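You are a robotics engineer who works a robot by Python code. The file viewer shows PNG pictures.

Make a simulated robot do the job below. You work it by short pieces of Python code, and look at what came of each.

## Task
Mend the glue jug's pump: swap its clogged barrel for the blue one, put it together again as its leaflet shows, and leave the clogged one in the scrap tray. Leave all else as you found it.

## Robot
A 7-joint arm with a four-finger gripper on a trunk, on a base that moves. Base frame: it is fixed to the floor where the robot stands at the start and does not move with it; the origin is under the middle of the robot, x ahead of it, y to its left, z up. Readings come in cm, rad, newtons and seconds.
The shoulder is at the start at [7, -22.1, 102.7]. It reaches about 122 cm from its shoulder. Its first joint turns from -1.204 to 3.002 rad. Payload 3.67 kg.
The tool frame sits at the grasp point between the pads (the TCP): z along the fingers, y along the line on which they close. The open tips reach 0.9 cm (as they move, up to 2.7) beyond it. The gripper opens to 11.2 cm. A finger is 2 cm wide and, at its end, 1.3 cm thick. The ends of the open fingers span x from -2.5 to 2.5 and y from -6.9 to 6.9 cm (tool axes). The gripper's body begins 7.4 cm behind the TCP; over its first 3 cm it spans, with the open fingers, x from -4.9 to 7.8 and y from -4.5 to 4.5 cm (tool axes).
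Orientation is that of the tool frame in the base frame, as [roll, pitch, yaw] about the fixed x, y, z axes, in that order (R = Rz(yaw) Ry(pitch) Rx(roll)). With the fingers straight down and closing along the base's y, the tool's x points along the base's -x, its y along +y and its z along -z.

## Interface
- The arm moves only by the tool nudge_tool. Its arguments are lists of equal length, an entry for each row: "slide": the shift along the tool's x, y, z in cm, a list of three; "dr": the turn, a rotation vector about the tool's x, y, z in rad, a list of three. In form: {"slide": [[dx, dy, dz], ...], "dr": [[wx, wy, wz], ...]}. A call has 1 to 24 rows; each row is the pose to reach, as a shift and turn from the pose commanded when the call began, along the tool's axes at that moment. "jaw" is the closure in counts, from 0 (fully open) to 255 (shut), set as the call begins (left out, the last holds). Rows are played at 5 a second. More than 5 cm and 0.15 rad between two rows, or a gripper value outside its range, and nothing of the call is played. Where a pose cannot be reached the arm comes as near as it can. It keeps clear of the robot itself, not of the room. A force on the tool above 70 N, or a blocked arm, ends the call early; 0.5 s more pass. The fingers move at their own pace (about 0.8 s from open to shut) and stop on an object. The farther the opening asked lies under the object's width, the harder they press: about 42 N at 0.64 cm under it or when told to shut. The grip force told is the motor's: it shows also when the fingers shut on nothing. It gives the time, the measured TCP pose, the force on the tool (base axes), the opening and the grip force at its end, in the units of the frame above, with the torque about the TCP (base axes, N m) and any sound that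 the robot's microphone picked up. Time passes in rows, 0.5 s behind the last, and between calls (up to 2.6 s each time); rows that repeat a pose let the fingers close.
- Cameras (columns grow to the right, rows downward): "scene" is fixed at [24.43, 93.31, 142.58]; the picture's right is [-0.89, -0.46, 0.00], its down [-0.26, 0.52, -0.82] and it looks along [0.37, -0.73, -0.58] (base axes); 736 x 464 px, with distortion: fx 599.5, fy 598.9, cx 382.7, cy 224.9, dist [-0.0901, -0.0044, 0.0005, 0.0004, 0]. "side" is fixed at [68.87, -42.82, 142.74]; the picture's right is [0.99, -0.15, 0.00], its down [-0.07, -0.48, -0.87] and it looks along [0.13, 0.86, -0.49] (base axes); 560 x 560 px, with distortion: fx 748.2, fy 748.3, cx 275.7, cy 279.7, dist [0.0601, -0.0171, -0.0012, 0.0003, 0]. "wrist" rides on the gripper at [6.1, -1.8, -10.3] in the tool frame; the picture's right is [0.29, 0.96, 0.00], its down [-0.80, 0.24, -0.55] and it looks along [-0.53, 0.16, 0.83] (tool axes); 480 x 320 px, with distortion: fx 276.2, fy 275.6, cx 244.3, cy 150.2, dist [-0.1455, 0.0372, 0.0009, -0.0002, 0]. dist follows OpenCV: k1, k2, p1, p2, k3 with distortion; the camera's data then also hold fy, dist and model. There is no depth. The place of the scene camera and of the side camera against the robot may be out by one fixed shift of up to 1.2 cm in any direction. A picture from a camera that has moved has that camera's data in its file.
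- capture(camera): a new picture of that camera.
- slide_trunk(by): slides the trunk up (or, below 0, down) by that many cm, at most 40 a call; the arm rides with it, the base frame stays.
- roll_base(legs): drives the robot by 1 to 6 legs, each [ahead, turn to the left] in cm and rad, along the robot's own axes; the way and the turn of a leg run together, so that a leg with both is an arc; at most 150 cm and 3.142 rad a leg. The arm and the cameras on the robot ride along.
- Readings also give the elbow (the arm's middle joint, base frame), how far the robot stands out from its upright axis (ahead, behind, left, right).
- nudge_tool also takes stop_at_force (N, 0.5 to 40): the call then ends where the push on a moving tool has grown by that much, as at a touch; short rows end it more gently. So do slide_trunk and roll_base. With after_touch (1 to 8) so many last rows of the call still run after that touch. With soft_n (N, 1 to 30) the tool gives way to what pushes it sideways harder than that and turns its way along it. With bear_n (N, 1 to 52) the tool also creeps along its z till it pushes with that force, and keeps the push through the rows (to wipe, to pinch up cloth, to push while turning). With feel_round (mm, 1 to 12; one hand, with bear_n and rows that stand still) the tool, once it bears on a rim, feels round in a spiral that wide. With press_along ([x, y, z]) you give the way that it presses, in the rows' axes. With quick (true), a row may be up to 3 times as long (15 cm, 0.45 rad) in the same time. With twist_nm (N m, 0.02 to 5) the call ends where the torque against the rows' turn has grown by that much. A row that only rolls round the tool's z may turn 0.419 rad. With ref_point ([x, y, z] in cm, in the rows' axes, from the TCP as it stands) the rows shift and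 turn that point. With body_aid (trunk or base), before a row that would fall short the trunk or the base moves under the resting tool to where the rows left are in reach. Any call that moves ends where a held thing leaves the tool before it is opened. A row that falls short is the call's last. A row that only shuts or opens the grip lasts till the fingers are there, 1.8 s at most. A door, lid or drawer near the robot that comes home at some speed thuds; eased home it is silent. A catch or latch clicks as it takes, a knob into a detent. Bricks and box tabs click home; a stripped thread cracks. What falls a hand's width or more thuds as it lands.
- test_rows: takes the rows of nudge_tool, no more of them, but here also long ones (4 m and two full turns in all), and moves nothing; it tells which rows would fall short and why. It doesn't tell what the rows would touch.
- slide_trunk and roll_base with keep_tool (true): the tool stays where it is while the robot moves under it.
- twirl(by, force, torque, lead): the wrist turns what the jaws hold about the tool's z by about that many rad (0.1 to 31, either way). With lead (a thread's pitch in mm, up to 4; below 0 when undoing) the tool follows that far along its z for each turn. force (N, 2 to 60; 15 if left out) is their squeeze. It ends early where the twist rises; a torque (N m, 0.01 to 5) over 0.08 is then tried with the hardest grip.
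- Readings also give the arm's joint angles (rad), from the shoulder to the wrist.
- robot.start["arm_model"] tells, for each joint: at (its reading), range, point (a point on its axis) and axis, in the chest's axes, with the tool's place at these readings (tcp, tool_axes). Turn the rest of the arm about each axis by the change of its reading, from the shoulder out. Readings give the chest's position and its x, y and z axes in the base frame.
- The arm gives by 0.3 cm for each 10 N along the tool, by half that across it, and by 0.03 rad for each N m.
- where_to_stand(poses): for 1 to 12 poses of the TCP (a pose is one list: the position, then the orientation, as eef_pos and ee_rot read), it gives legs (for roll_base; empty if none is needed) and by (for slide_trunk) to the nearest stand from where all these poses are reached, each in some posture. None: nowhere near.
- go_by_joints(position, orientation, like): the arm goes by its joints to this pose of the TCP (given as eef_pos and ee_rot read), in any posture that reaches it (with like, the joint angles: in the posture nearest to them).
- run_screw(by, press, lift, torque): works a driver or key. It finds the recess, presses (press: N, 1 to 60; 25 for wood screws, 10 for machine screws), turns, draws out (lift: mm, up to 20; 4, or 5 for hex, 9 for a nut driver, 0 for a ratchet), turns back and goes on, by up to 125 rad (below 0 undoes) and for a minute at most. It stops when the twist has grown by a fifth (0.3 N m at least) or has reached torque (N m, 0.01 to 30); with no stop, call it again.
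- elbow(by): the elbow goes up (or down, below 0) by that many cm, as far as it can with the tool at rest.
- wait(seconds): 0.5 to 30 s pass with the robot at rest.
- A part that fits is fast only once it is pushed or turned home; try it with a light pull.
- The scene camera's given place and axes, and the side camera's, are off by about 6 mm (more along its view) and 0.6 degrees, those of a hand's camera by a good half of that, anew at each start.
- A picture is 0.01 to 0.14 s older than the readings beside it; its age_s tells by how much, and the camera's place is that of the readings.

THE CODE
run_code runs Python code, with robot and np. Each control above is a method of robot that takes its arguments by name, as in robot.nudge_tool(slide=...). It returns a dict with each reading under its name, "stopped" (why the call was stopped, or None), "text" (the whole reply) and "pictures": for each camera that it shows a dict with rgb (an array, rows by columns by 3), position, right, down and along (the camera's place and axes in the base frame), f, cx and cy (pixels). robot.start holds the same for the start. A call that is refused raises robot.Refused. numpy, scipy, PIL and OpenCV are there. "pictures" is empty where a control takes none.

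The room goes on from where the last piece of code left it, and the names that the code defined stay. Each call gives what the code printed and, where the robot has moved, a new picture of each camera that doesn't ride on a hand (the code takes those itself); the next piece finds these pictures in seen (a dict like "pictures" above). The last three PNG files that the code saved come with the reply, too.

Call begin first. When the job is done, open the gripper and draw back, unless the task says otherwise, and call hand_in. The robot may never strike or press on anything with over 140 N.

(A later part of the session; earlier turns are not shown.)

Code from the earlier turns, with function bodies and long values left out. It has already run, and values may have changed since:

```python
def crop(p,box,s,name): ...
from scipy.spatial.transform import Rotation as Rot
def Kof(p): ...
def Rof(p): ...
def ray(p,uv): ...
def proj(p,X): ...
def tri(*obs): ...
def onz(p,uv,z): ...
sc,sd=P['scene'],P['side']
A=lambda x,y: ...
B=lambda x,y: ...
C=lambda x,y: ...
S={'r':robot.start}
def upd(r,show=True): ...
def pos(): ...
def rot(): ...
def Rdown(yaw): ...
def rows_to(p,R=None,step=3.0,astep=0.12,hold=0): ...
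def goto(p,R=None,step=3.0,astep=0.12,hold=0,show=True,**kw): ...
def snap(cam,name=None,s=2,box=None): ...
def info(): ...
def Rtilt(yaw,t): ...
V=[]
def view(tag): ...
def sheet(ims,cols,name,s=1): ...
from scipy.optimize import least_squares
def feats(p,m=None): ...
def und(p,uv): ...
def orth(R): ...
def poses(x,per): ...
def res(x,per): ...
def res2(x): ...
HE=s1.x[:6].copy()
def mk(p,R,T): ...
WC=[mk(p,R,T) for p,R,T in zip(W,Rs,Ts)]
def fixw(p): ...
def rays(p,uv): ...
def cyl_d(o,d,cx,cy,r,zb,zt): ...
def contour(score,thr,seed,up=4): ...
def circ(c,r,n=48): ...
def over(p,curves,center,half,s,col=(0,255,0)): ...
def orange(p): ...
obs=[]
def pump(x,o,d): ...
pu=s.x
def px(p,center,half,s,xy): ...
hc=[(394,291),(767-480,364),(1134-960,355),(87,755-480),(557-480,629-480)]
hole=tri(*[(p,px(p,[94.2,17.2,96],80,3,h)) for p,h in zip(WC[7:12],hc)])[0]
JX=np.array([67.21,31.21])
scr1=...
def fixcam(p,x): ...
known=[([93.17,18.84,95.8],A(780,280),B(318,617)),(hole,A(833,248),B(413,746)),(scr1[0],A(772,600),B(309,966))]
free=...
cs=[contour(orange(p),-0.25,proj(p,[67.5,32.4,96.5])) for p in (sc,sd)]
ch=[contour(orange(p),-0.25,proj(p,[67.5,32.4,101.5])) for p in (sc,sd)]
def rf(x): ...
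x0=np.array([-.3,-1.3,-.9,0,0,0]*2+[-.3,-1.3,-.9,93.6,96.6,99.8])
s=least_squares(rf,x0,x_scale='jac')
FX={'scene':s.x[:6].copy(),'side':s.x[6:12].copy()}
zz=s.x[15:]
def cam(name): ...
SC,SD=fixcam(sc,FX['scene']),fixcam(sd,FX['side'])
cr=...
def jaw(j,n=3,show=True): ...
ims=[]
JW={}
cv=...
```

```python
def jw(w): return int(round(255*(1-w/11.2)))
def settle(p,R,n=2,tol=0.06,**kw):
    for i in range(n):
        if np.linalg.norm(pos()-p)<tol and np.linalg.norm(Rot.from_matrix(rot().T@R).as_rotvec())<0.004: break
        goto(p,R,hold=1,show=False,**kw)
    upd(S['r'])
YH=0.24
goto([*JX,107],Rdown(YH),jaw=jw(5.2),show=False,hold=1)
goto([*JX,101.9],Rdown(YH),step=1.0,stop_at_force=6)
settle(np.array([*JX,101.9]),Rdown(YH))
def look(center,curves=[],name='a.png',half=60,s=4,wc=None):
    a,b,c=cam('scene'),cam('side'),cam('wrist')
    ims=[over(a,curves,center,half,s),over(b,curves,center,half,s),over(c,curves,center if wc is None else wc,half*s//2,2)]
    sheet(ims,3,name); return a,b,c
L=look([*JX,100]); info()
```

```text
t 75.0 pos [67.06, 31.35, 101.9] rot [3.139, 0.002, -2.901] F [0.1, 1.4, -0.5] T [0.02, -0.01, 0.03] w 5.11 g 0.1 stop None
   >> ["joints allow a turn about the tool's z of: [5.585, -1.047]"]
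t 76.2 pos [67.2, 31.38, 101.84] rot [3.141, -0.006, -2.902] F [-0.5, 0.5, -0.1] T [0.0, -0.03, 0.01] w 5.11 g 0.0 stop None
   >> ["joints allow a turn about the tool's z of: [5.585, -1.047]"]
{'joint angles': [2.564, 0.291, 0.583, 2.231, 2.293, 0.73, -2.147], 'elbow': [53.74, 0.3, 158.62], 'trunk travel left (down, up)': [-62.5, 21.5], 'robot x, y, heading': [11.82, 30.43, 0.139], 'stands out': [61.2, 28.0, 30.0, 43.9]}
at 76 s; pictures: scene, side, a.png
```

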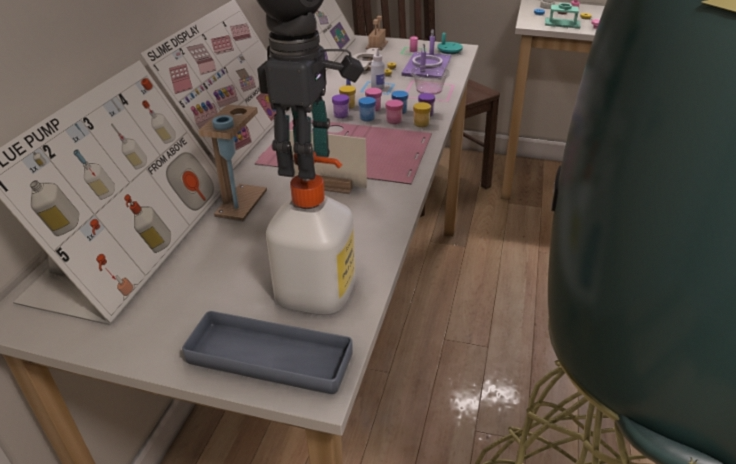

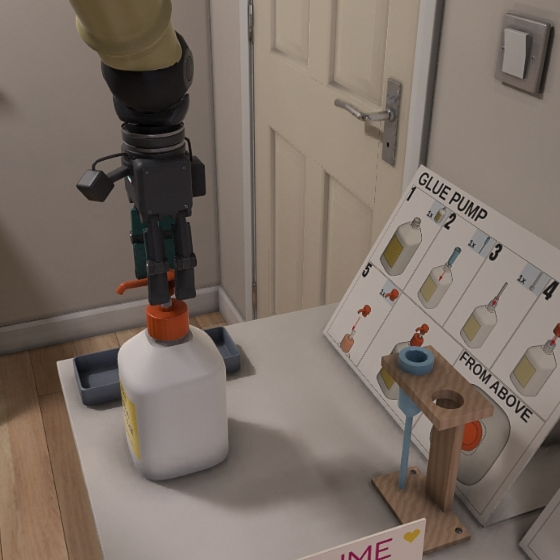

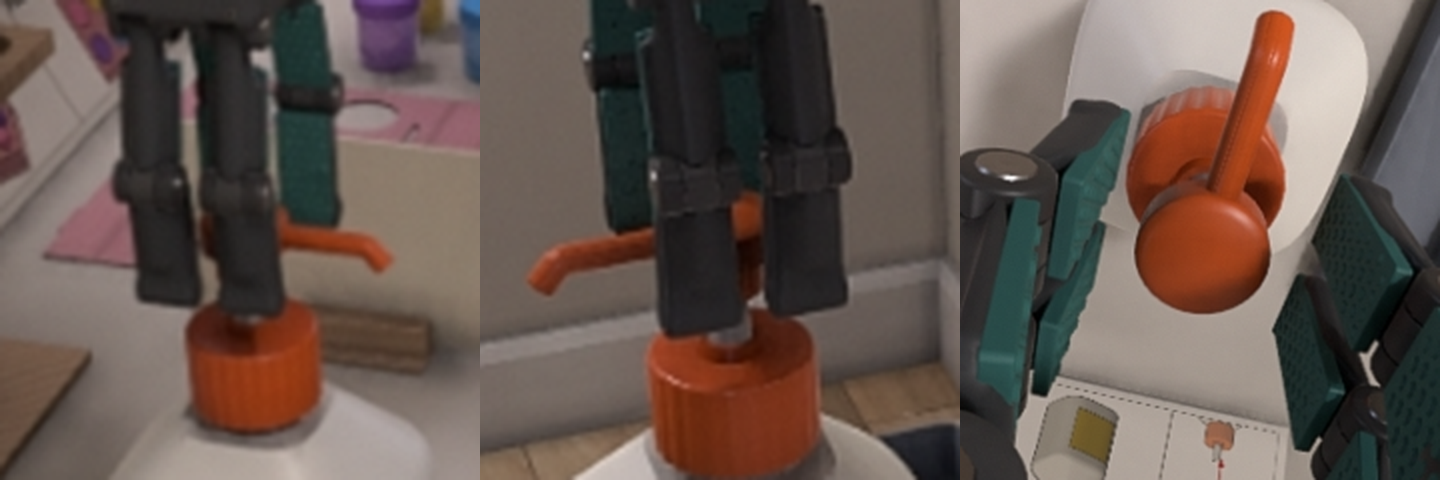

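```python
allv=V+[JW[j][1] for j in []]
tt=np.array([v['R'].T@(v['position']-v['tcp']) for v in V]); print(tt.mean(0),tt.std(0))
Rm=orth(np.mean([v['R'].T@orth(Rof(v)).T for v in V],0))
Tc=tt.mean(0)+Rm@HE[:3]; Rc=Rm@Rot.from_rotvec(HE[3:]).as_matrix()
def intool(p): return mk(p,Rc,Tc)
print(Tc)
c=intool(L[2]); cc=contour(orange(c),-0.25,proj(c,[0,0,1])); o,d=rays(c,cc[::4])
def f(x): return np.minimum(cyl_d(o,d,x[0],x[1],1.55,x[2]+1.2,x[2]),cyl_d(o,d,x[3],x[4],2.35,x[2]+7.0,x[2]+4.45))
s=least_squares(lambda x:np.r_[f(x),(x[2]-0.85)*0.5],[0,0,0.9,0,0],loss='cauchy',f_scale=0.02); print(s.x)
print('predicted',rot().T@(np.array([*JX,101.0])-pos()))
for i in range(4): upd(robot.wait(seconds=0.5))
```

```text
[  6.123  -1.875 -10.14 ] [0.056 0.086 0.094]
[  6.141  -1.672 -10.14 ]
[ 0.041 -0.199  0.947 -0.058 -0.183]
predicted [ 0.026 -0.168  0.84 ]
t 76.7 pos [67.21, 31.38, 101.84] rot [3.141, -0.006, -2.902] F [-0.5, -0.2, 0.4] T [-0.04, 0.02, 0.0] w 5.11 g 0.0 stop None
   >> ['mean force: [0.4, 0.22, -0.08]']
t 77.2 pos [67.22, 31.38, 101.83] rot [3.141, -0.006, -2.902] F [0.6, 0.0, 0.6] T [0.03, -0.01, -0.01] w 5.11 g 0.1 stop None
   >> ['mean force: [0.0, 0.18, -0.11]']
t 77.7 pos [67.22, 31.38, 101.83] rot [3.141, -0.006, -2.902] F [0.3, 0.5, 0.1] T [0.04, -0.04, -0.02] w 5.11 g 0.0 stop None
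   >> ['mean force: [0.06, -0.2, -0.04]']
t 78.2 pos [67.22, 31.38, 101.83] rot [3.141, -0.006, -2.902] F [-0.2, -0.4, -0.4] T [0.03, 0.0, 0.0] w 5.11 g 0.0 stop None
   >> ['mean force: [-0.53, -0.07, -0.17]']
at 78 s; pictures: scene, side
```

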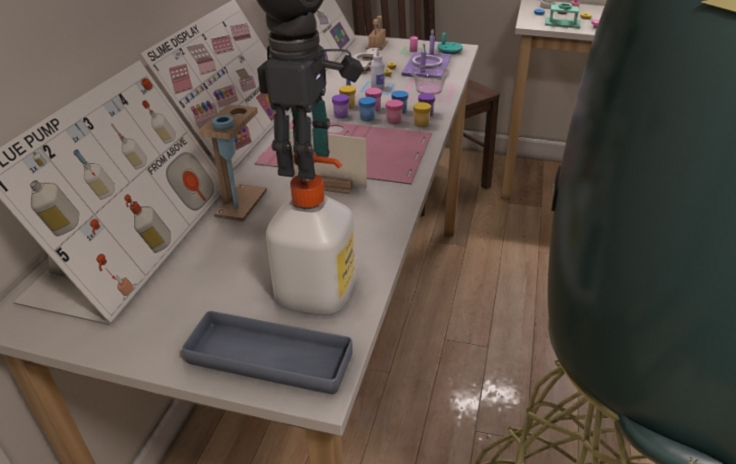

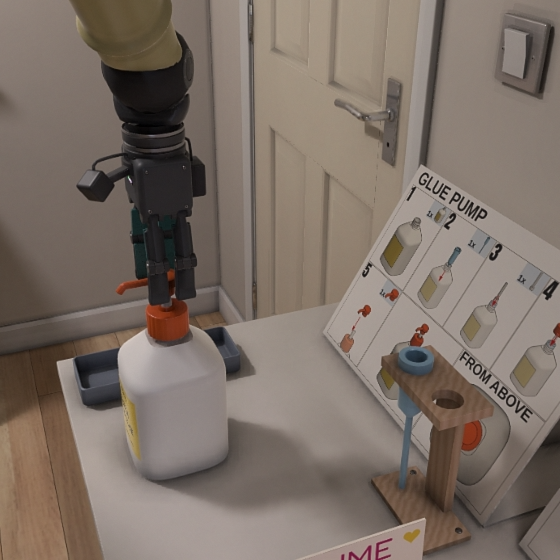

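```python
def rel(d,n=1,dr=(0,0,0),hold=0,show=True,**kw):
    d=np.array(d,float);dr=np.array(dr,float)
    sl=[(d*(i+1)/n).tolist() for i in range(n)]+[d.tolist()]*hold; rr=[(dr*(i+1)/n).tolist() for i in range(n)]+[dr.tolist()]*hold
    return upd(robot.nudge_tool(slide=sl,dr=rr,**kw),show)
rel([0,-0.18,0],dr=[0,-0.003,0],hold=1)
jaw(jw(2.2),6)
head_grip=(pos(),rot())
for i in range(3):
    r=rel([0,0,-0.25],2,hold=2,stop_at_force=15)
    if r['stopped']: break
L=look([*JX,100])
```

```text
t 79.1 pos [67.38, 31.3, 101.89] rot [3.139, 0.003, -2.902] F [0.4, -0.5, 0.4] T [0.03, 0.0, 0.03] w 5.11 g 0.1 stop None
   >> ["joints allow a turn about the tool's z of: [5.585, -1.047]"]
t 80.6 pos [67.4, 31.32, 101.89] rot [3.139, 0.003, -2.902] F [-0.4, 0.5, 1.2] T [0.0, -0.04, 0.02] w 2.96 g 41.0 stop None
   >> ['mean force: [0.04, 0.05, 0.36]', "joints allow a turn about the tool's z of: [5.585, -1.047]"]
t 81.6 pos [67.38, 31.21, 101.99] rot [3.139, 0.003, -2.902] F [-0.6, 0.6, -0.4] T [0.01, -0.02, 0.01] w 2.96 g 40.4 stop None
   >> ['mean force: [0.07, 0.45, -0.47]', "joints allow a turn about the tool's z of: [5.585, -1.047]"]
t 82.6 pos [67.23, 31.22, 102.27] rot [3.139, 0.003, -2.902] F [-0.5, 0.0, -0.7] T [-0.02, -0.01, -0.03] w 2.96 g 40.8 stop None
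   >> ['mean force: [0.29, -0.22, -0.19]', "joints allow a turn about the tool's z of: [5.585, -1.047]"]
t 83.6 pos [67.22, 31.28, 102.58] rot [3.139, 0.003, -2.902] F [0.4, 0.5, -1.1] T [-0.02, -0.02, 0.01] w 2.96 g 40.7 stop None
   >> ['mean force: [0.23, -0.15, -0.22]', "joints allow a turn about the tool's z of: [5.585, -1.047]"]
at 84 s; pictures: scene, side, a.png
```

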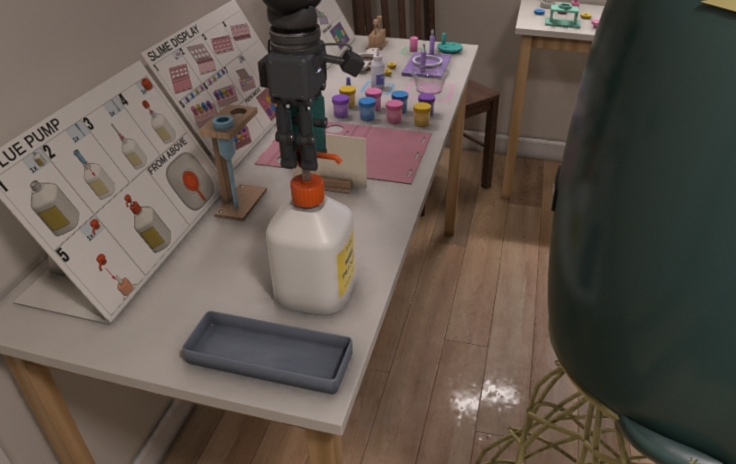

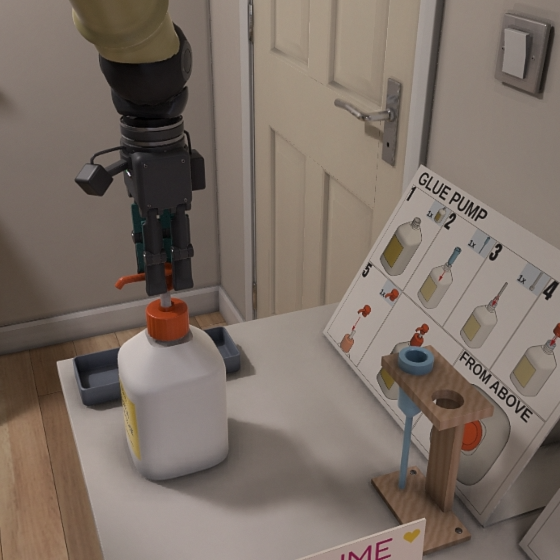

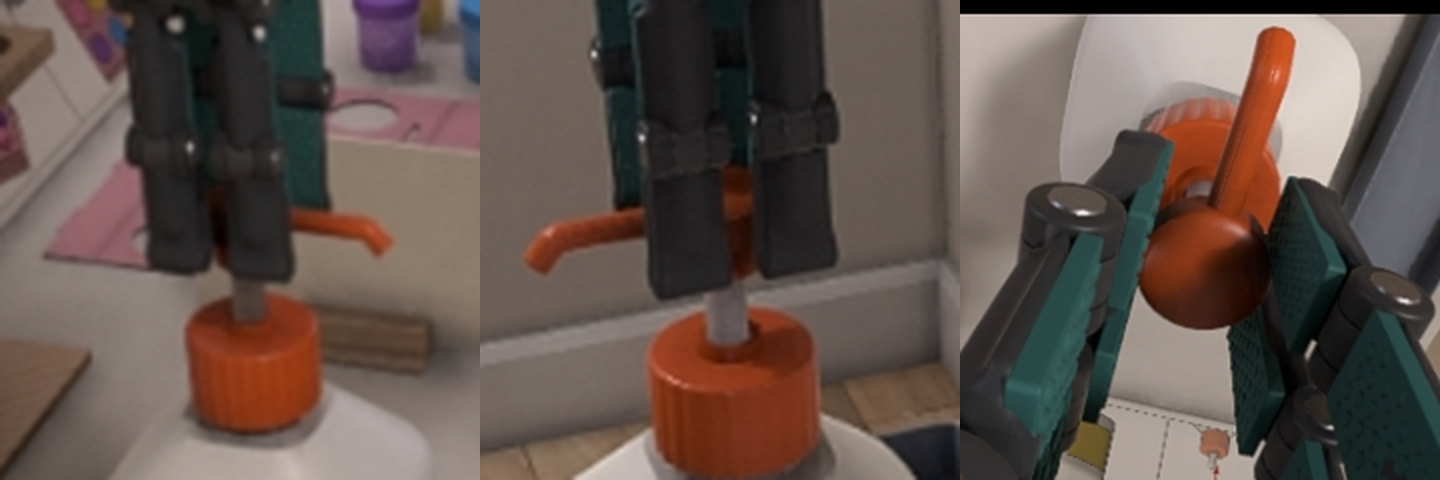

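```python
for i in range(4):
    r=rel([0,0,-0.5],3,hold=2,stop_at_force=6)
    if r['stopped']: break
L=look([*JX,100])
```

```text
t 84.8 pos [67.44, 31.43, 103.04] rot [3.139, 0.003, -2.902] F [0.3, 0.0, 0.2] T [-0.02, -0.01, 0.0] w 2.96 g 41.0 stop None
   >> ['mean force: [0.21, 0.15, -0.25]', "joints allow a turn about the tool's z of: [5.585, -1.047]"]
t 86.3 pos [67.29, 31.16, 103.59] rot [3.139, 0.003, -2.902] F [-0.3, 0.5, -0.1] T [0.0, 0.03, 0.01] w 2.96 g 41.0 stop None
   >> ['mean force: [0.11, 0.12, -0.11]', "joints allow a turn about the tool's z of: [5.585, -1.047]"]
t 87.4 pos [67.31, 31.31, 103.95] rot [3.139, 0.003, -2.902] F [-0.3, -0.3, 0.2] T [0.01, 0.02, 0.02] w 2.96 g 40.9 stop None
   >> ['mean force: [-0.59, -0.05, 0.29]', "joints allow a turn about the tool's z of: [5.585, -1.047]"]
t 88.6 pos [67.37, 31.17, 104.6] rot [3.139, 0.003, -2.902] F [0.1, 0.3, -0.5] T [-0.01, 0.0, -0.02] w 2.96 g 41.1 stop None
   >> ['mean force: [0.04, -0.32, -0.01]', "joints allow a turn about the tool's z of: [5.585, -1.047]"]
at 89 s; pictures: scene, side, a.png
```

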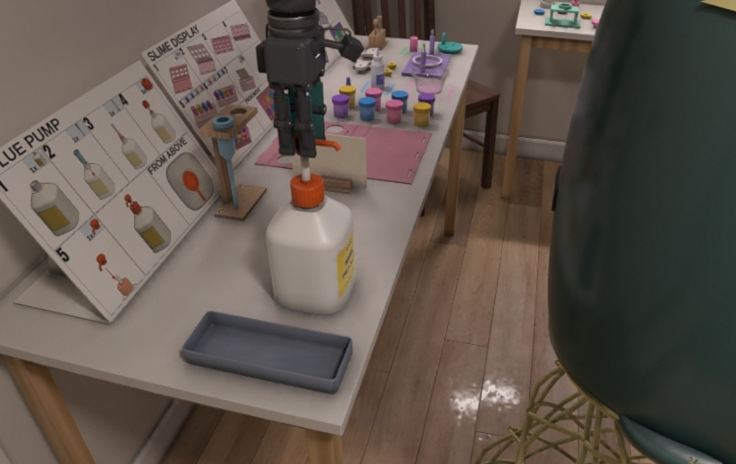

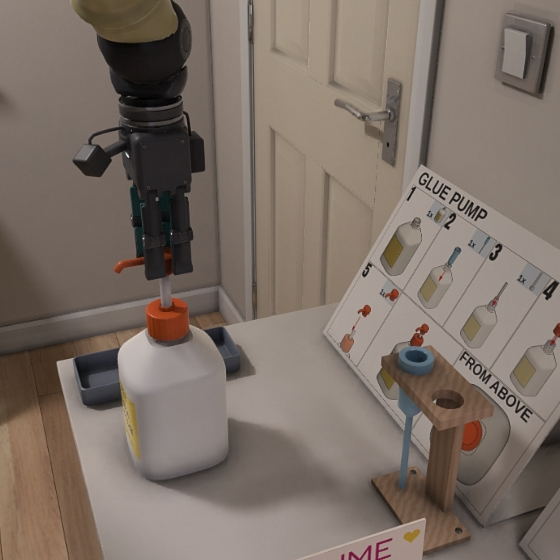

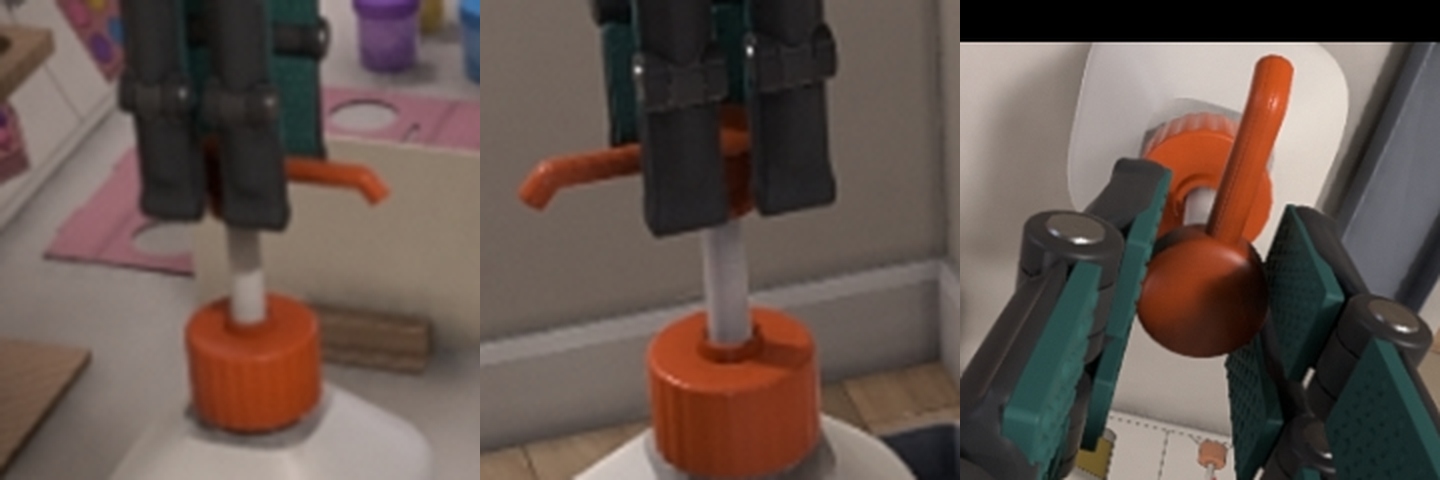

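```python
for i in range(8):
    r=rel([0,0,-0.5],3,hold=2,stop_at_force=4)
    if r['stopped'] or r['contact_force'][2]<-2.5: break
L=look([*JX,102])
```

```text
t 89.8 pos [67.3, 31.26, 105.06] rot [3.139, 0.003, -2.902] F [0.1, -0.3, 0.4] T [-0.03, -0.04, -0.03] w 2.96 g 40.9 stop None
   >> ['mean force: [-0.16, 0.12, -0.43]', "joints allow a turn about the tool's z of: [5.585, -1.047]"]
t 91.0 pos [67.3, 31.27, 105.63] rot [3.139, 0.003, -2.902] F [0.2, 0.3, 0.0] T [-0.02, 0.0, -0.04] w 2.96 g 40.7 stop None
   >> ['mean force: [0.0, 0.16, -0.11]', "joints allow a turn about the tool's z of: [5.585, -1.047]"]
t 92.3 pos [67.31, 31.19, 106.03] rot [3.139, 0.003, -2.902] F [0.1, -0.2, 0.2] T [-0.01, 0.0, 0.02] w 2.96 g 41.1 stop None
   >> ['mean force: [0.49, 0.0, -0.09]', "joints allow a turn about the tool's z of: [5.585, -1.047]"]
t 93.8 pos [67.34, 31.21, 106.52] rot [3.139, 0.003, -2.902] F [0.8, -1.1, -0.7] T [0.04, 0.0, -0.01] w 2.96 g 40.8 stop stopped in row 5: the force on the tool changed by as much as was asked; the commanded pose now lies on the row's line, as far along as the tool got
   >> ['mean force: [-0.61, 0.7, -4.04]', "joints allow a turn about the tool's z of: [5.585, -1.047]", "stopped in row 5: the force on the tool changed by as much as was asked; the commanded pose now lies on the row's line, as far along as the tool got"]
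at 94 s; pictures: scene, side, a.png
```

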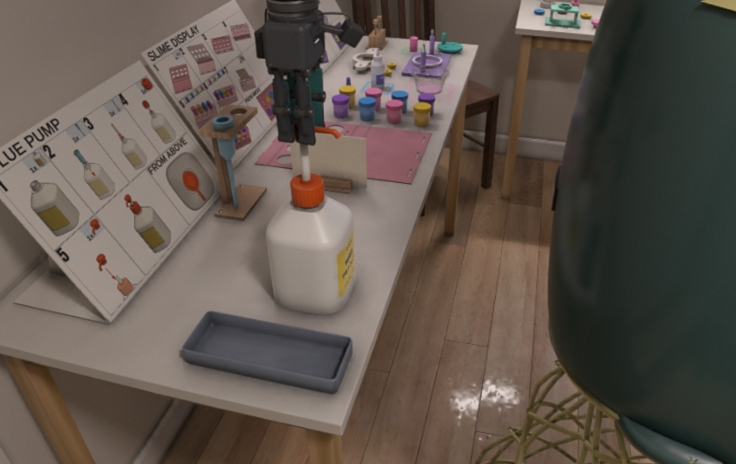

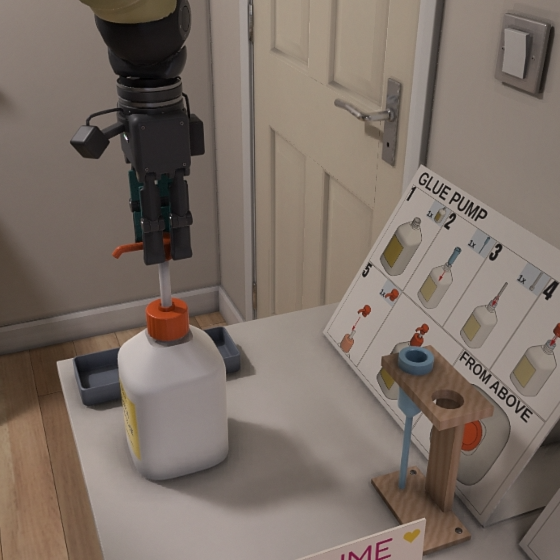

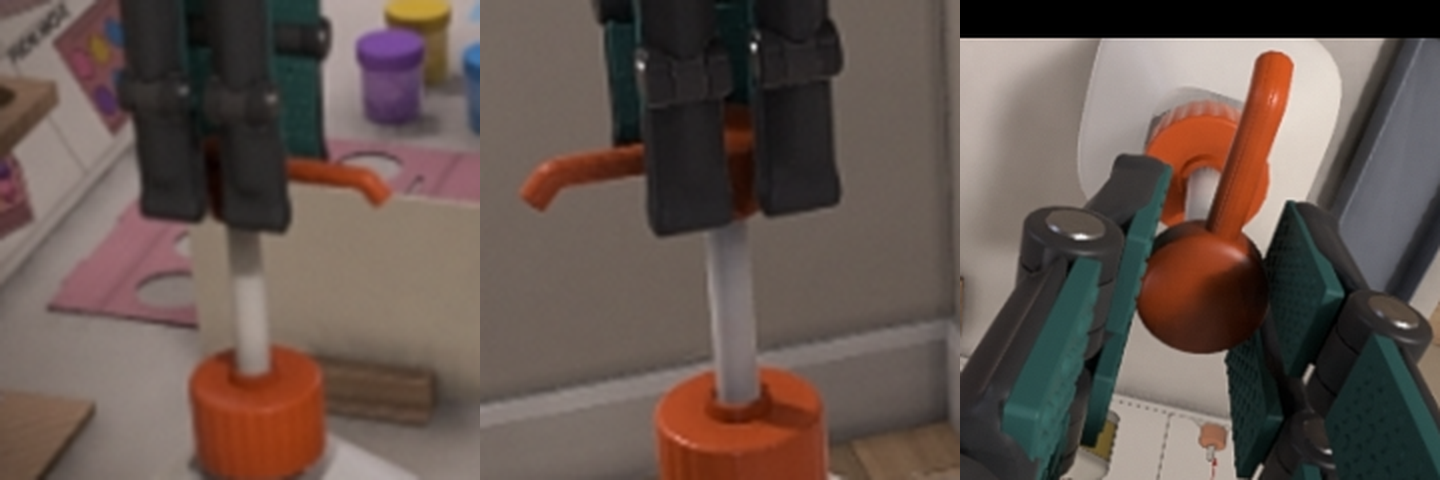

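```python
def upd(r,show=True):
    if 'eef_pos' in r: S['r']=r
    if show:
        print('t',r['time_s'],'pos',r['eef_pos'],'rot',r['ee_rot'],'F',r['contact_force'],'T',r['wrist_torque'],'w',r['width'],'g',r['grasp_force'])
    ex=[l for l in r['text'].split('\n') if l.split(':')[0] not in ('time_s','eef_pos','ee_rot','contact_force','wrist_torque','width','grasp_force','joint angles','elbow','trunk travel left (down, up)','robot x, y, heading','stands out','chest position','chest axes',"joints allow a turn about the tool's z of")]
    if not show: ex=[l for l in ex if not l.startswith('mean force')]
    if ex: print('   >>',ex)
    return r
pk=0
for i in range(9):
    r=rel([0,0,-0.1],1,hold=2)
    fz=-r['contact_force'][2]; pk=max(pk,fz)
    if fz>16 or (pk>4 and fz<1.2): break
L=look([*JX,102])
```

```text
t 94.6 pos [67.32, 31.25, 106.54] rot [3.139, 0.001, -2.902] F [0.5, 0.7, -1.9] T [-0.04, -0.01, -0.01] w 2.96 g 40.8
   >> ['mean force: [-0.59, -0.91, -1.54]']
t 95.2 pos [67.34, 31.23, 106.54] rot [3.139, 0.001, -2.902] F [-0.4, 0.4, -4.8] T [0.0, 0.01, 0.02] w 2.96 g 40.5
   >> ['mean force: [-0.47, -0.04, -5.71]']
t 95.9 pos [67.37, 31.21, 106.57] rot [3.139, 0.001, -2.902] F [-1.0, 0.0, -8.1] T [0.01, 0.01, 0.01] w 2.96 g 40.5
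   >> ['mean force: [-0.72, 0.53, -8.43]']
t 96.6 pos [67.37, 31.34, 106.58] rot [3.139, 0.001, -2.902] F [-1.2, -0.6, -8.1] T [-0.04, 0.01, -0.02] w 2.96 g 40.5
   >> ['mean force: [-0.43, -0.27, -7.73]']
t 97.3 pos [67.36, 31.21, 106.71] rot [3.139, 0.001, -2.902] F [-0.2, -1.1, -6.4] T [-0.03, 0.03, -0.01] w 2.96 g 40.1
   >> ['mean force: [-0.25, 0.3, -7.82]']
t 98.0 pos [67.39, 31.18, 106.74] rot [3.139, 0.001, -2.902] F [-1.1, 0.6, -7.9] T [0.02, -0.01, 0.02] w 2.96 g 40.9
   >> ['mean force: [-0.97, 0.32, -7.65]']
t 98.7 pos [67.49, 31.14, 107.29] rot [3.139, 0.003, -2.902] F [-0.3, 0.4, -1.0] T [0.02, 0.02, 0.0] w 2.96 g 40.3
   >> ['mean force: [0.02, -0.02, -2.42]']
at 99 s; pictures: scene, side, a.png
```

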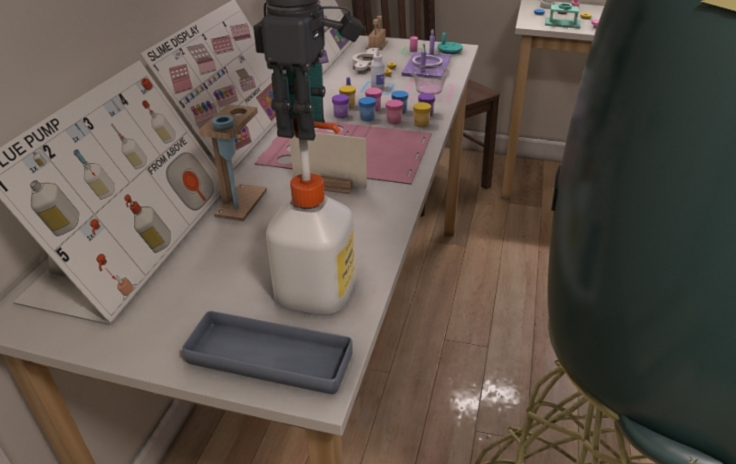

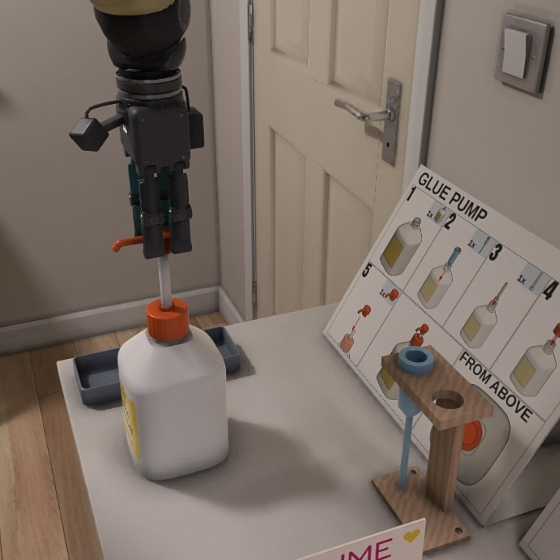

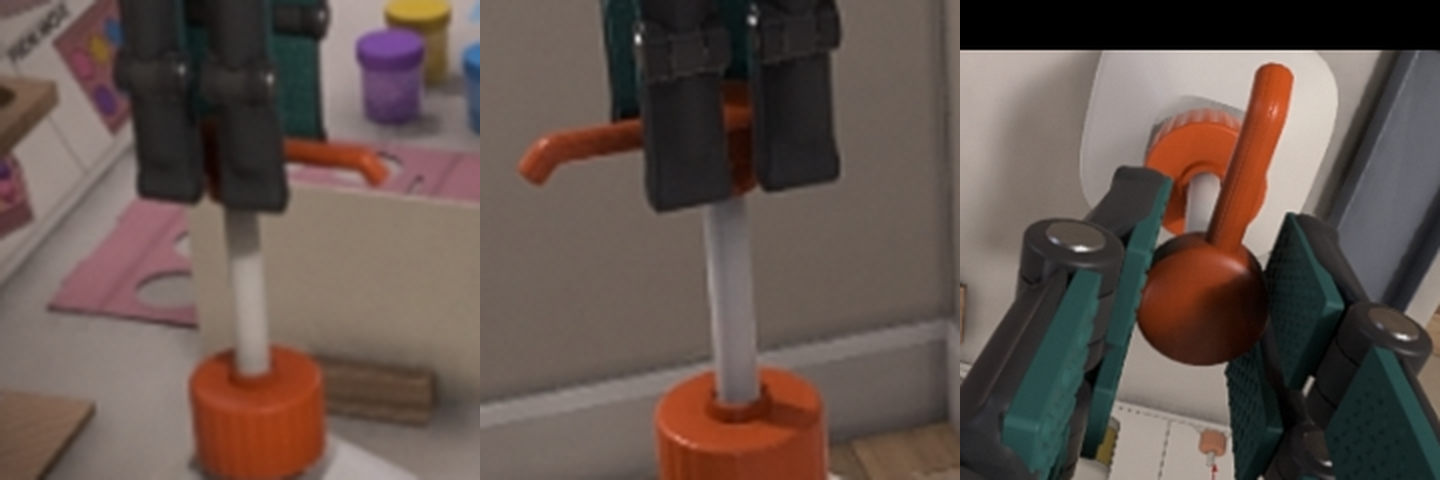

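```python
for i in range(5):
    r=rel([0,0,-0.3],2,hold=2,stop_at_force=10)
    if r['stopped']: break
L=look([*JX,102])
```

```text
t 99.7 pos [67.31, 31.27, 107.39] rot [3.139, 0.003, -2.902] F [0.2, 0.0, -0.9] T [0.0, -0.01, 0.01] w 2.96 g 40.4
   >> ['mean force: [-0.1, 0.0, -0.06]', 'heard: pop']
t 100.7 pos [67.3, 31.29, 107.77] rot [3.139, 0.003, -2.902] F [0.4, -0.2, 0.2] T [0.01, 0.0, -0.01] w 2.96 g 40.9
   >> ['mean force: [0.17, 0.01, -0.38]']
t 101.7 pos [67.34, 31.12, 108.03] rot [3.139, 0.003, -2.902] F [-0.3, -0.6, -0.7] T [0.0, -0.02, 0.01] w 2.96 g 41.1
   >> ['mean force: [0.1, -0.06, -0.33]']
t 102.7 pos [67.38, 31.2, 108.38] rot [3.139, 0.003, -2.902] F [-0.6, 0.3, -0.4] T [-0.01, -0.02, -0.05] w 2.96 g 41.0
   >> ['mean force: [-0.38, -0.28, 0.42]']
t 103.7 pos [67.38, 31.18, 108.67] rot [3.139, 0.003, -2.902] F [0.3, -0.5, -0.8] T [0.03, 0.0, 0.01] w 2.96 g 40.9
   >> ['mean force: [-0.17, 0.15, -0.2]']
at 104 s; pictures: scene, side, a.png
```

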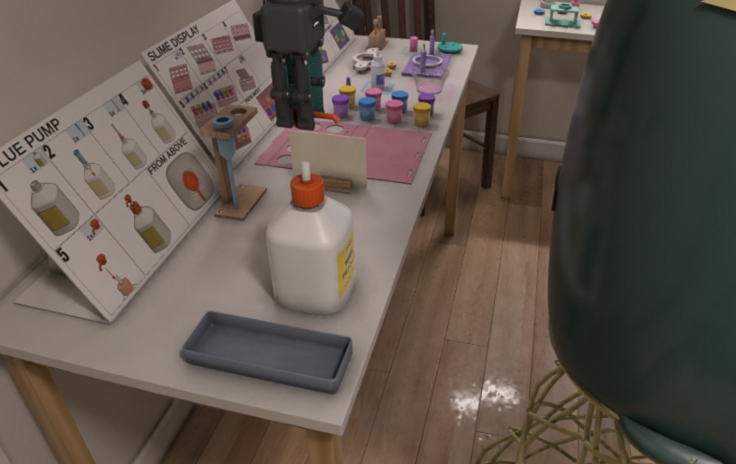

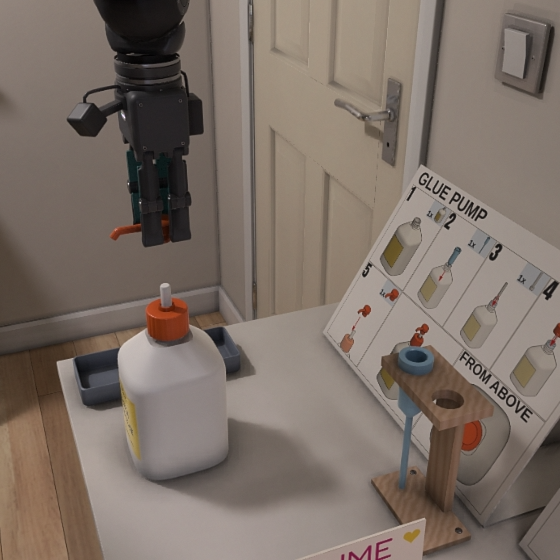

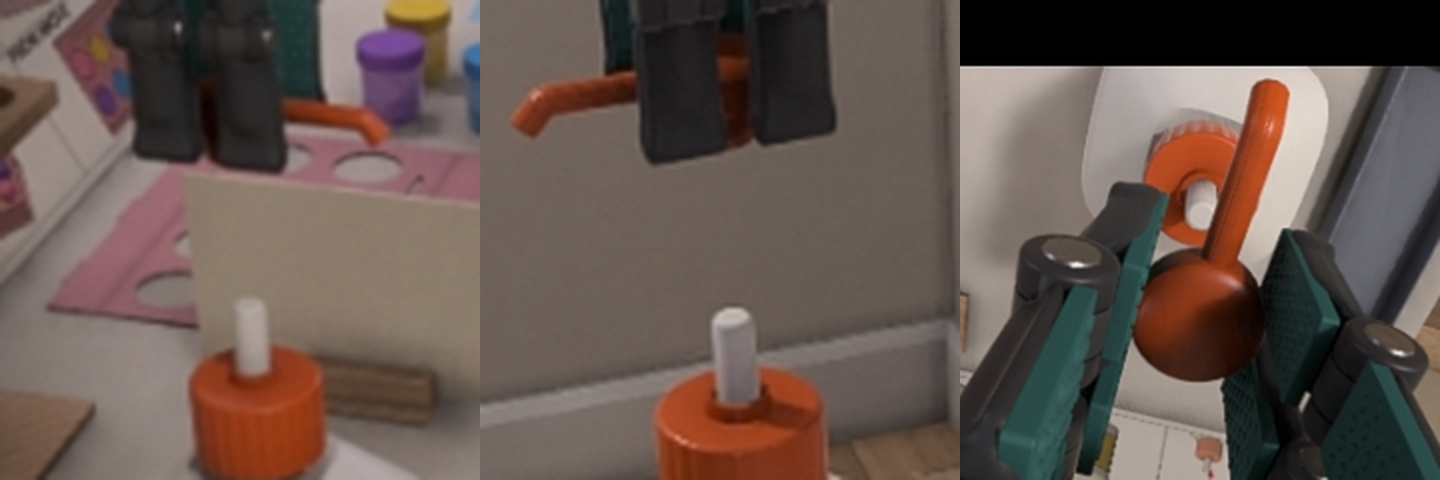

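```python
HS=np.array([73.0,14.0])
goto([*HS,108.5],Rdown(YH),show=False)
goto([*HS,83],Rdown(YH),step=2.5,hold=1); info()
L=look([*HS,80],[circ([*HS,76],1.05),np.array([[*HS,76],[*HS,83]])])
```

```text
t 108.4 pos [73.01, 13.89, 83.01] rot [3.139, 0.0, -2.9] F [-0.9, 1.1, 0.8] T [0.02, -0.03, 0.03] w 2.96 g 40.7
{'joint angles': [2.311, 0.452, 0.236, 2.189, 1.829, 0.49, -2.14], 'elbow': [62.25, -7.42, 146.9], 'trunk travel left (down, up)': [-62.6, 21.4], 'robot x, y, heading': [11.82, 30.42, 0.139], 'stands out': [64.2, 28.0, 30.0, 52.8]}
at 108 s; pictures: scene, side, a.png
```

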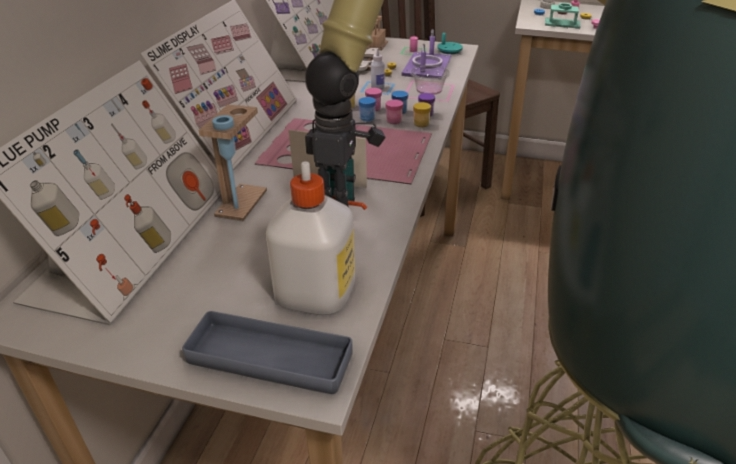

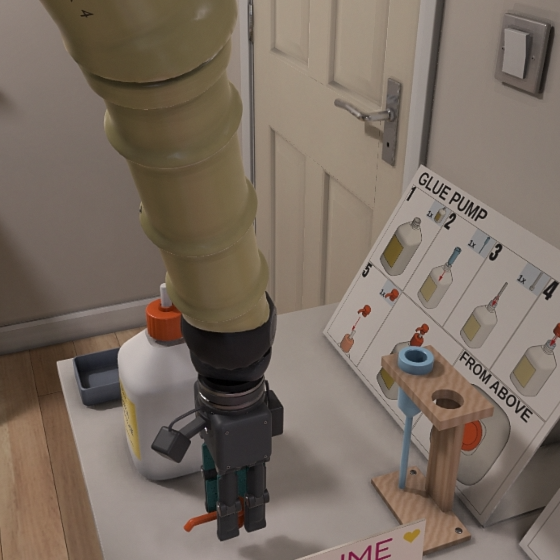

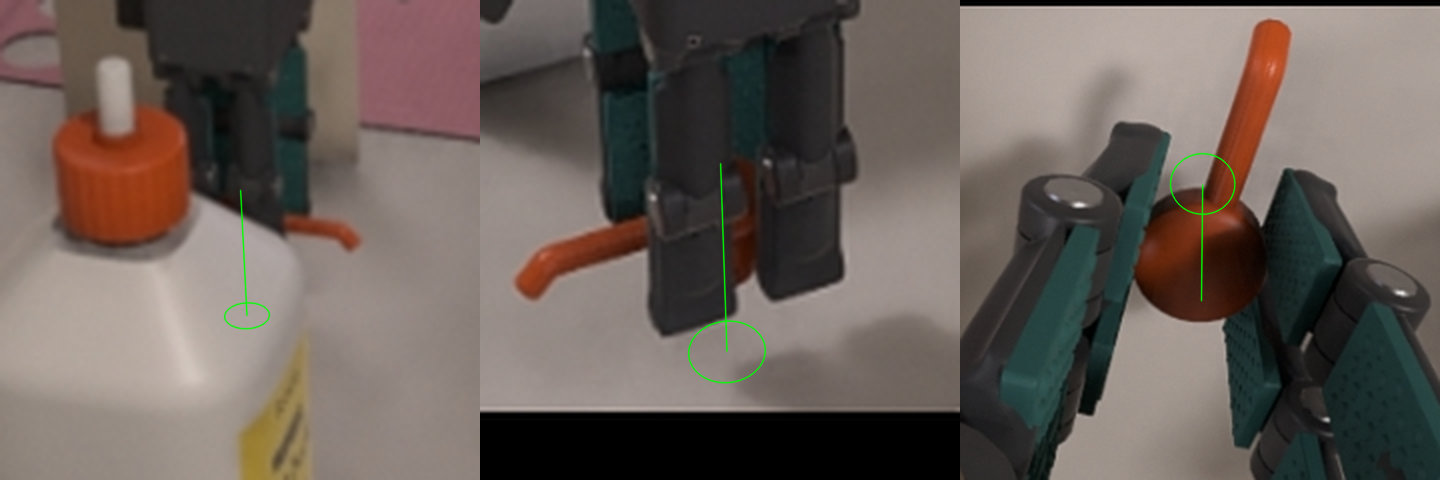

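```python
rel([0,0,2.6],3)
r=rel([0,0,2.0],16,stop_at_force=2.5)
head_set=(pos(),rot())
```

```text
t 109.4 pos [72.99, 14.08, 80.39] rot [3.139, 0.0, -2.9] F [-0.3, 0.1, -0.7] T [0.02, 0.0, -0.01] w 2.96 g 40.7
t 112.3 pos [73.01, 13.89, 79.29] rot [3.139, 0.0, -2.9] F [0.8, -0.4, 0.9] T [-0.02, -0.02, 0.01] w 2.96 g 40.9
   >> ["stopped in row 12: the force on the tool changed by as much as was asked; the commanded pose now lies on the row's line, as far along as the tool got"]
at 112 s; pictures: scene, side
```

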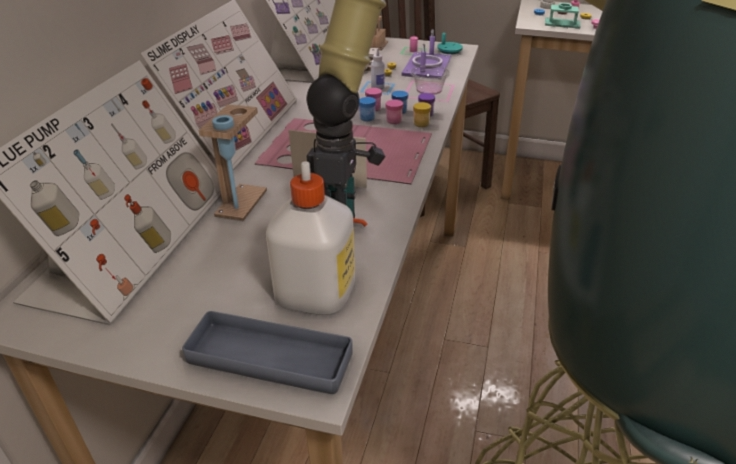

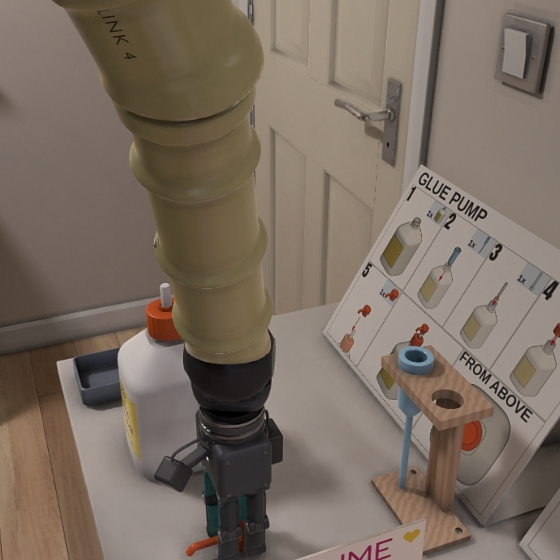

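```python
c0=cam('wrist')
jaw(jw(3.5),4); jaw(jw(5),3)
c1=cam('wrist')
rel([0,0,-6],4)
L=look([*HS,78],[circ([*HS,76],1.05),circ([*HS,78.4],1.55)],half=40,s=6)
sheet([c0['rgb'],c1['rgb']],2,'b.png',1.5)
```

```text
t 113.6 pos [72.92, 13.91, 79.22] rot [3.139, 0.0, -2.9] F [0.2, 0.2, -0.3] T [0.0, 0.02, 0.03] w 3.48 g 0.0
   >> ['mean force: [0.18, 0.11, 0.33]']
t 114.6 pos [72.92, 13.95, 79.27] rot [3.139, 0.0, -2.9] F [-0.6, 0.9, 0.5] T [-0.01, 0.01, -0.02] w 4.94 g 0.0
   >> ['mean force: [-0.03, 0.19, 0.09]']
t 115.9 pos [72.96, 13.84, 85.27] rot [3.139, 0.0, -2.9] F [0.2, 0.3, 0.7] T [0.0, 0.02, 0.01] w 4.94 g 0.0
at 116 s; pictures: scene, side, a.png, b.png
```

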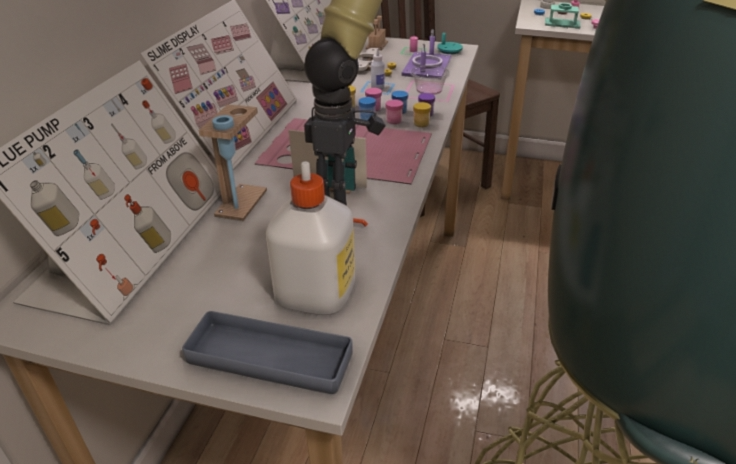

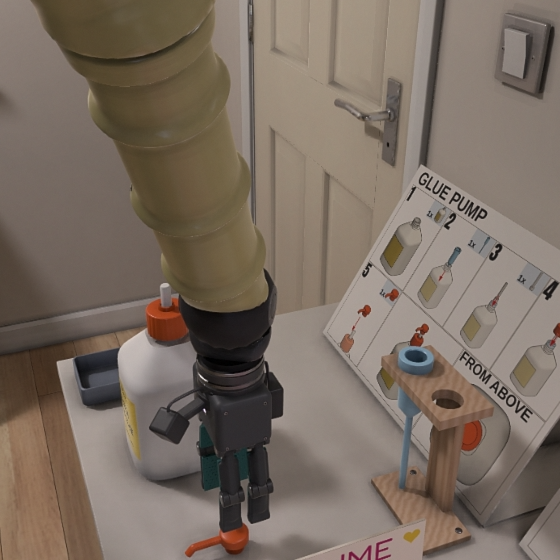

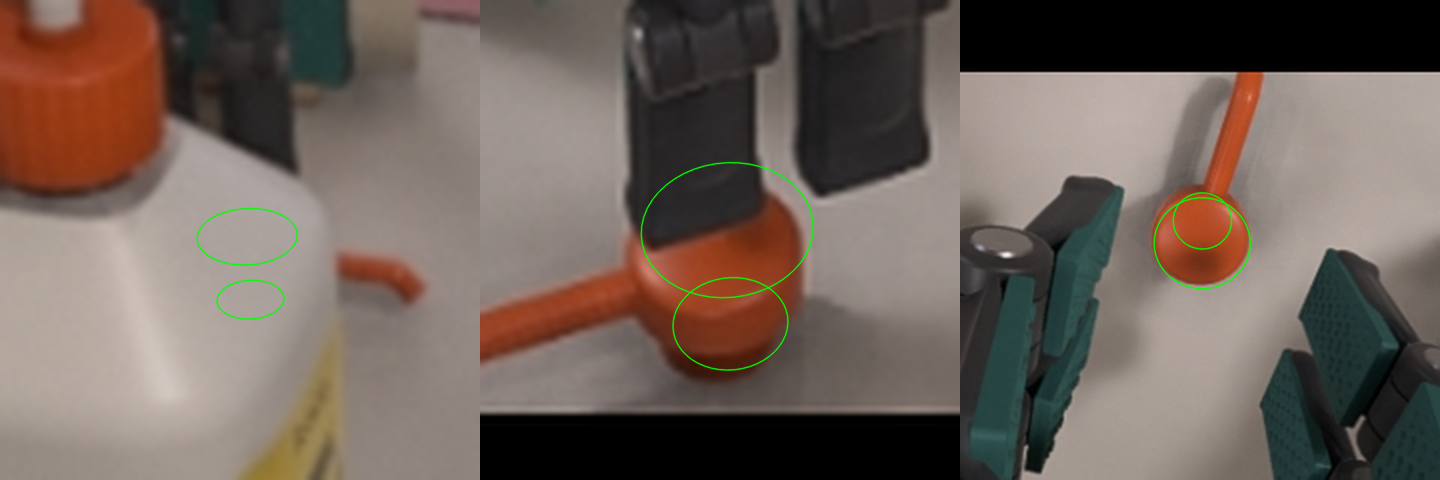

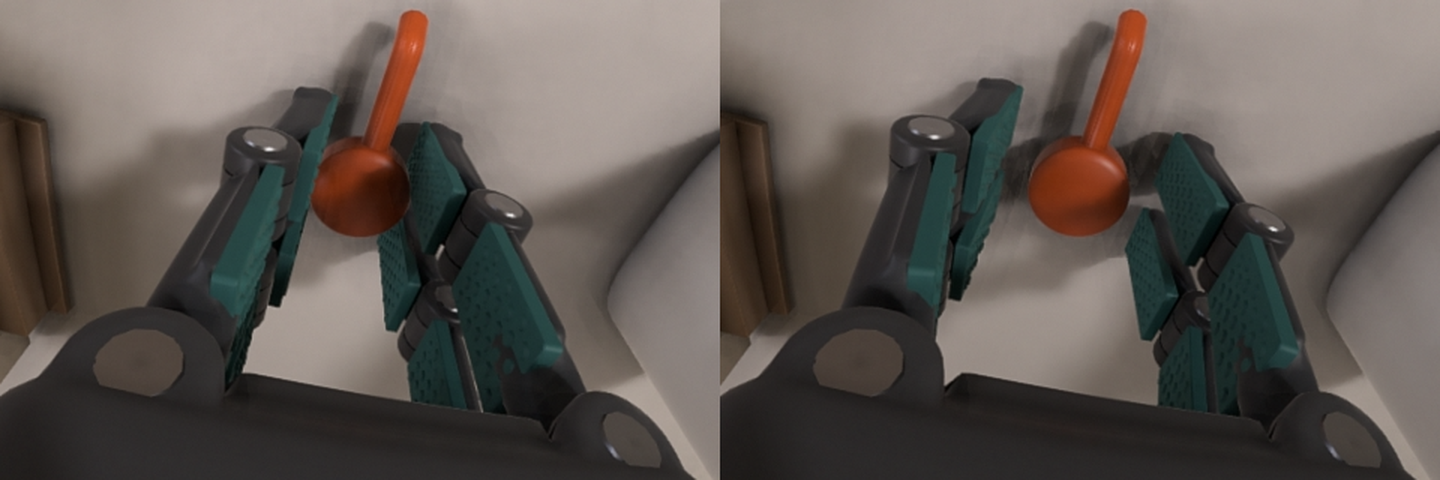

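```python
goto([*HS,108],Rdown(YH),show=False)
goto([*JX,106],Rdown(-1.5),show=False,jaw=jw(6.6))
goto([*JX,105],Rdown(-3.0),show=False)
goto([*JX,104],Rdown(-4.47),hold=1); info()
def fit_collar(c,z0,top=None):
    c=intool(c); cc=contour(orange(c),-0.25,proj(c,[0,0,z0+1.5])); o,d=rays(c,cc[::4])
    s=least_squares(lambda x:np.r_[cyl_d(o,d,x[0],x[1],2.36,x[2]+2.9,x[2]+0.1),(x[2]-z0)*1.0],[0,0,z0],loss='cauchy',f_scale=0.02)
    return s.x,np.median(abs(s.fun))
L=look([*JX,97],[circ([*JX,96.6],2.34)])
print(fit_collar(L[2],pos()[2]-96.6), rot().T@(np.array([*JX,96.6])-pos()))
```

```text
t 129.1 pos [67.31, 31.18, 103.89] rot [3.14, 0.004, -1.327] F [0.0, 0.4, -0.5] T [-0.02, -0.01, 0.03] w 6.58 g 0.0
{'joint angles': [2.649, 0.227, 0.522, 2.231, 2.45, 0.688, 2.426], 'elbow': [50.62, 3.35, 161.42], 'trunk travel left (down, up)': [-62.6, 21.4], 'robot x, y, heading': [11.82, 30.42, 0.139], 'stands out': [61.4, 28.0, 30.0, 40.6]}
(array([-0.022, -0.126,  7.365]), np.float64(0.0122148871479002)) [-0.024  0.078  7.29 ]
at 129 s; pictures: scene, side, a.png
```

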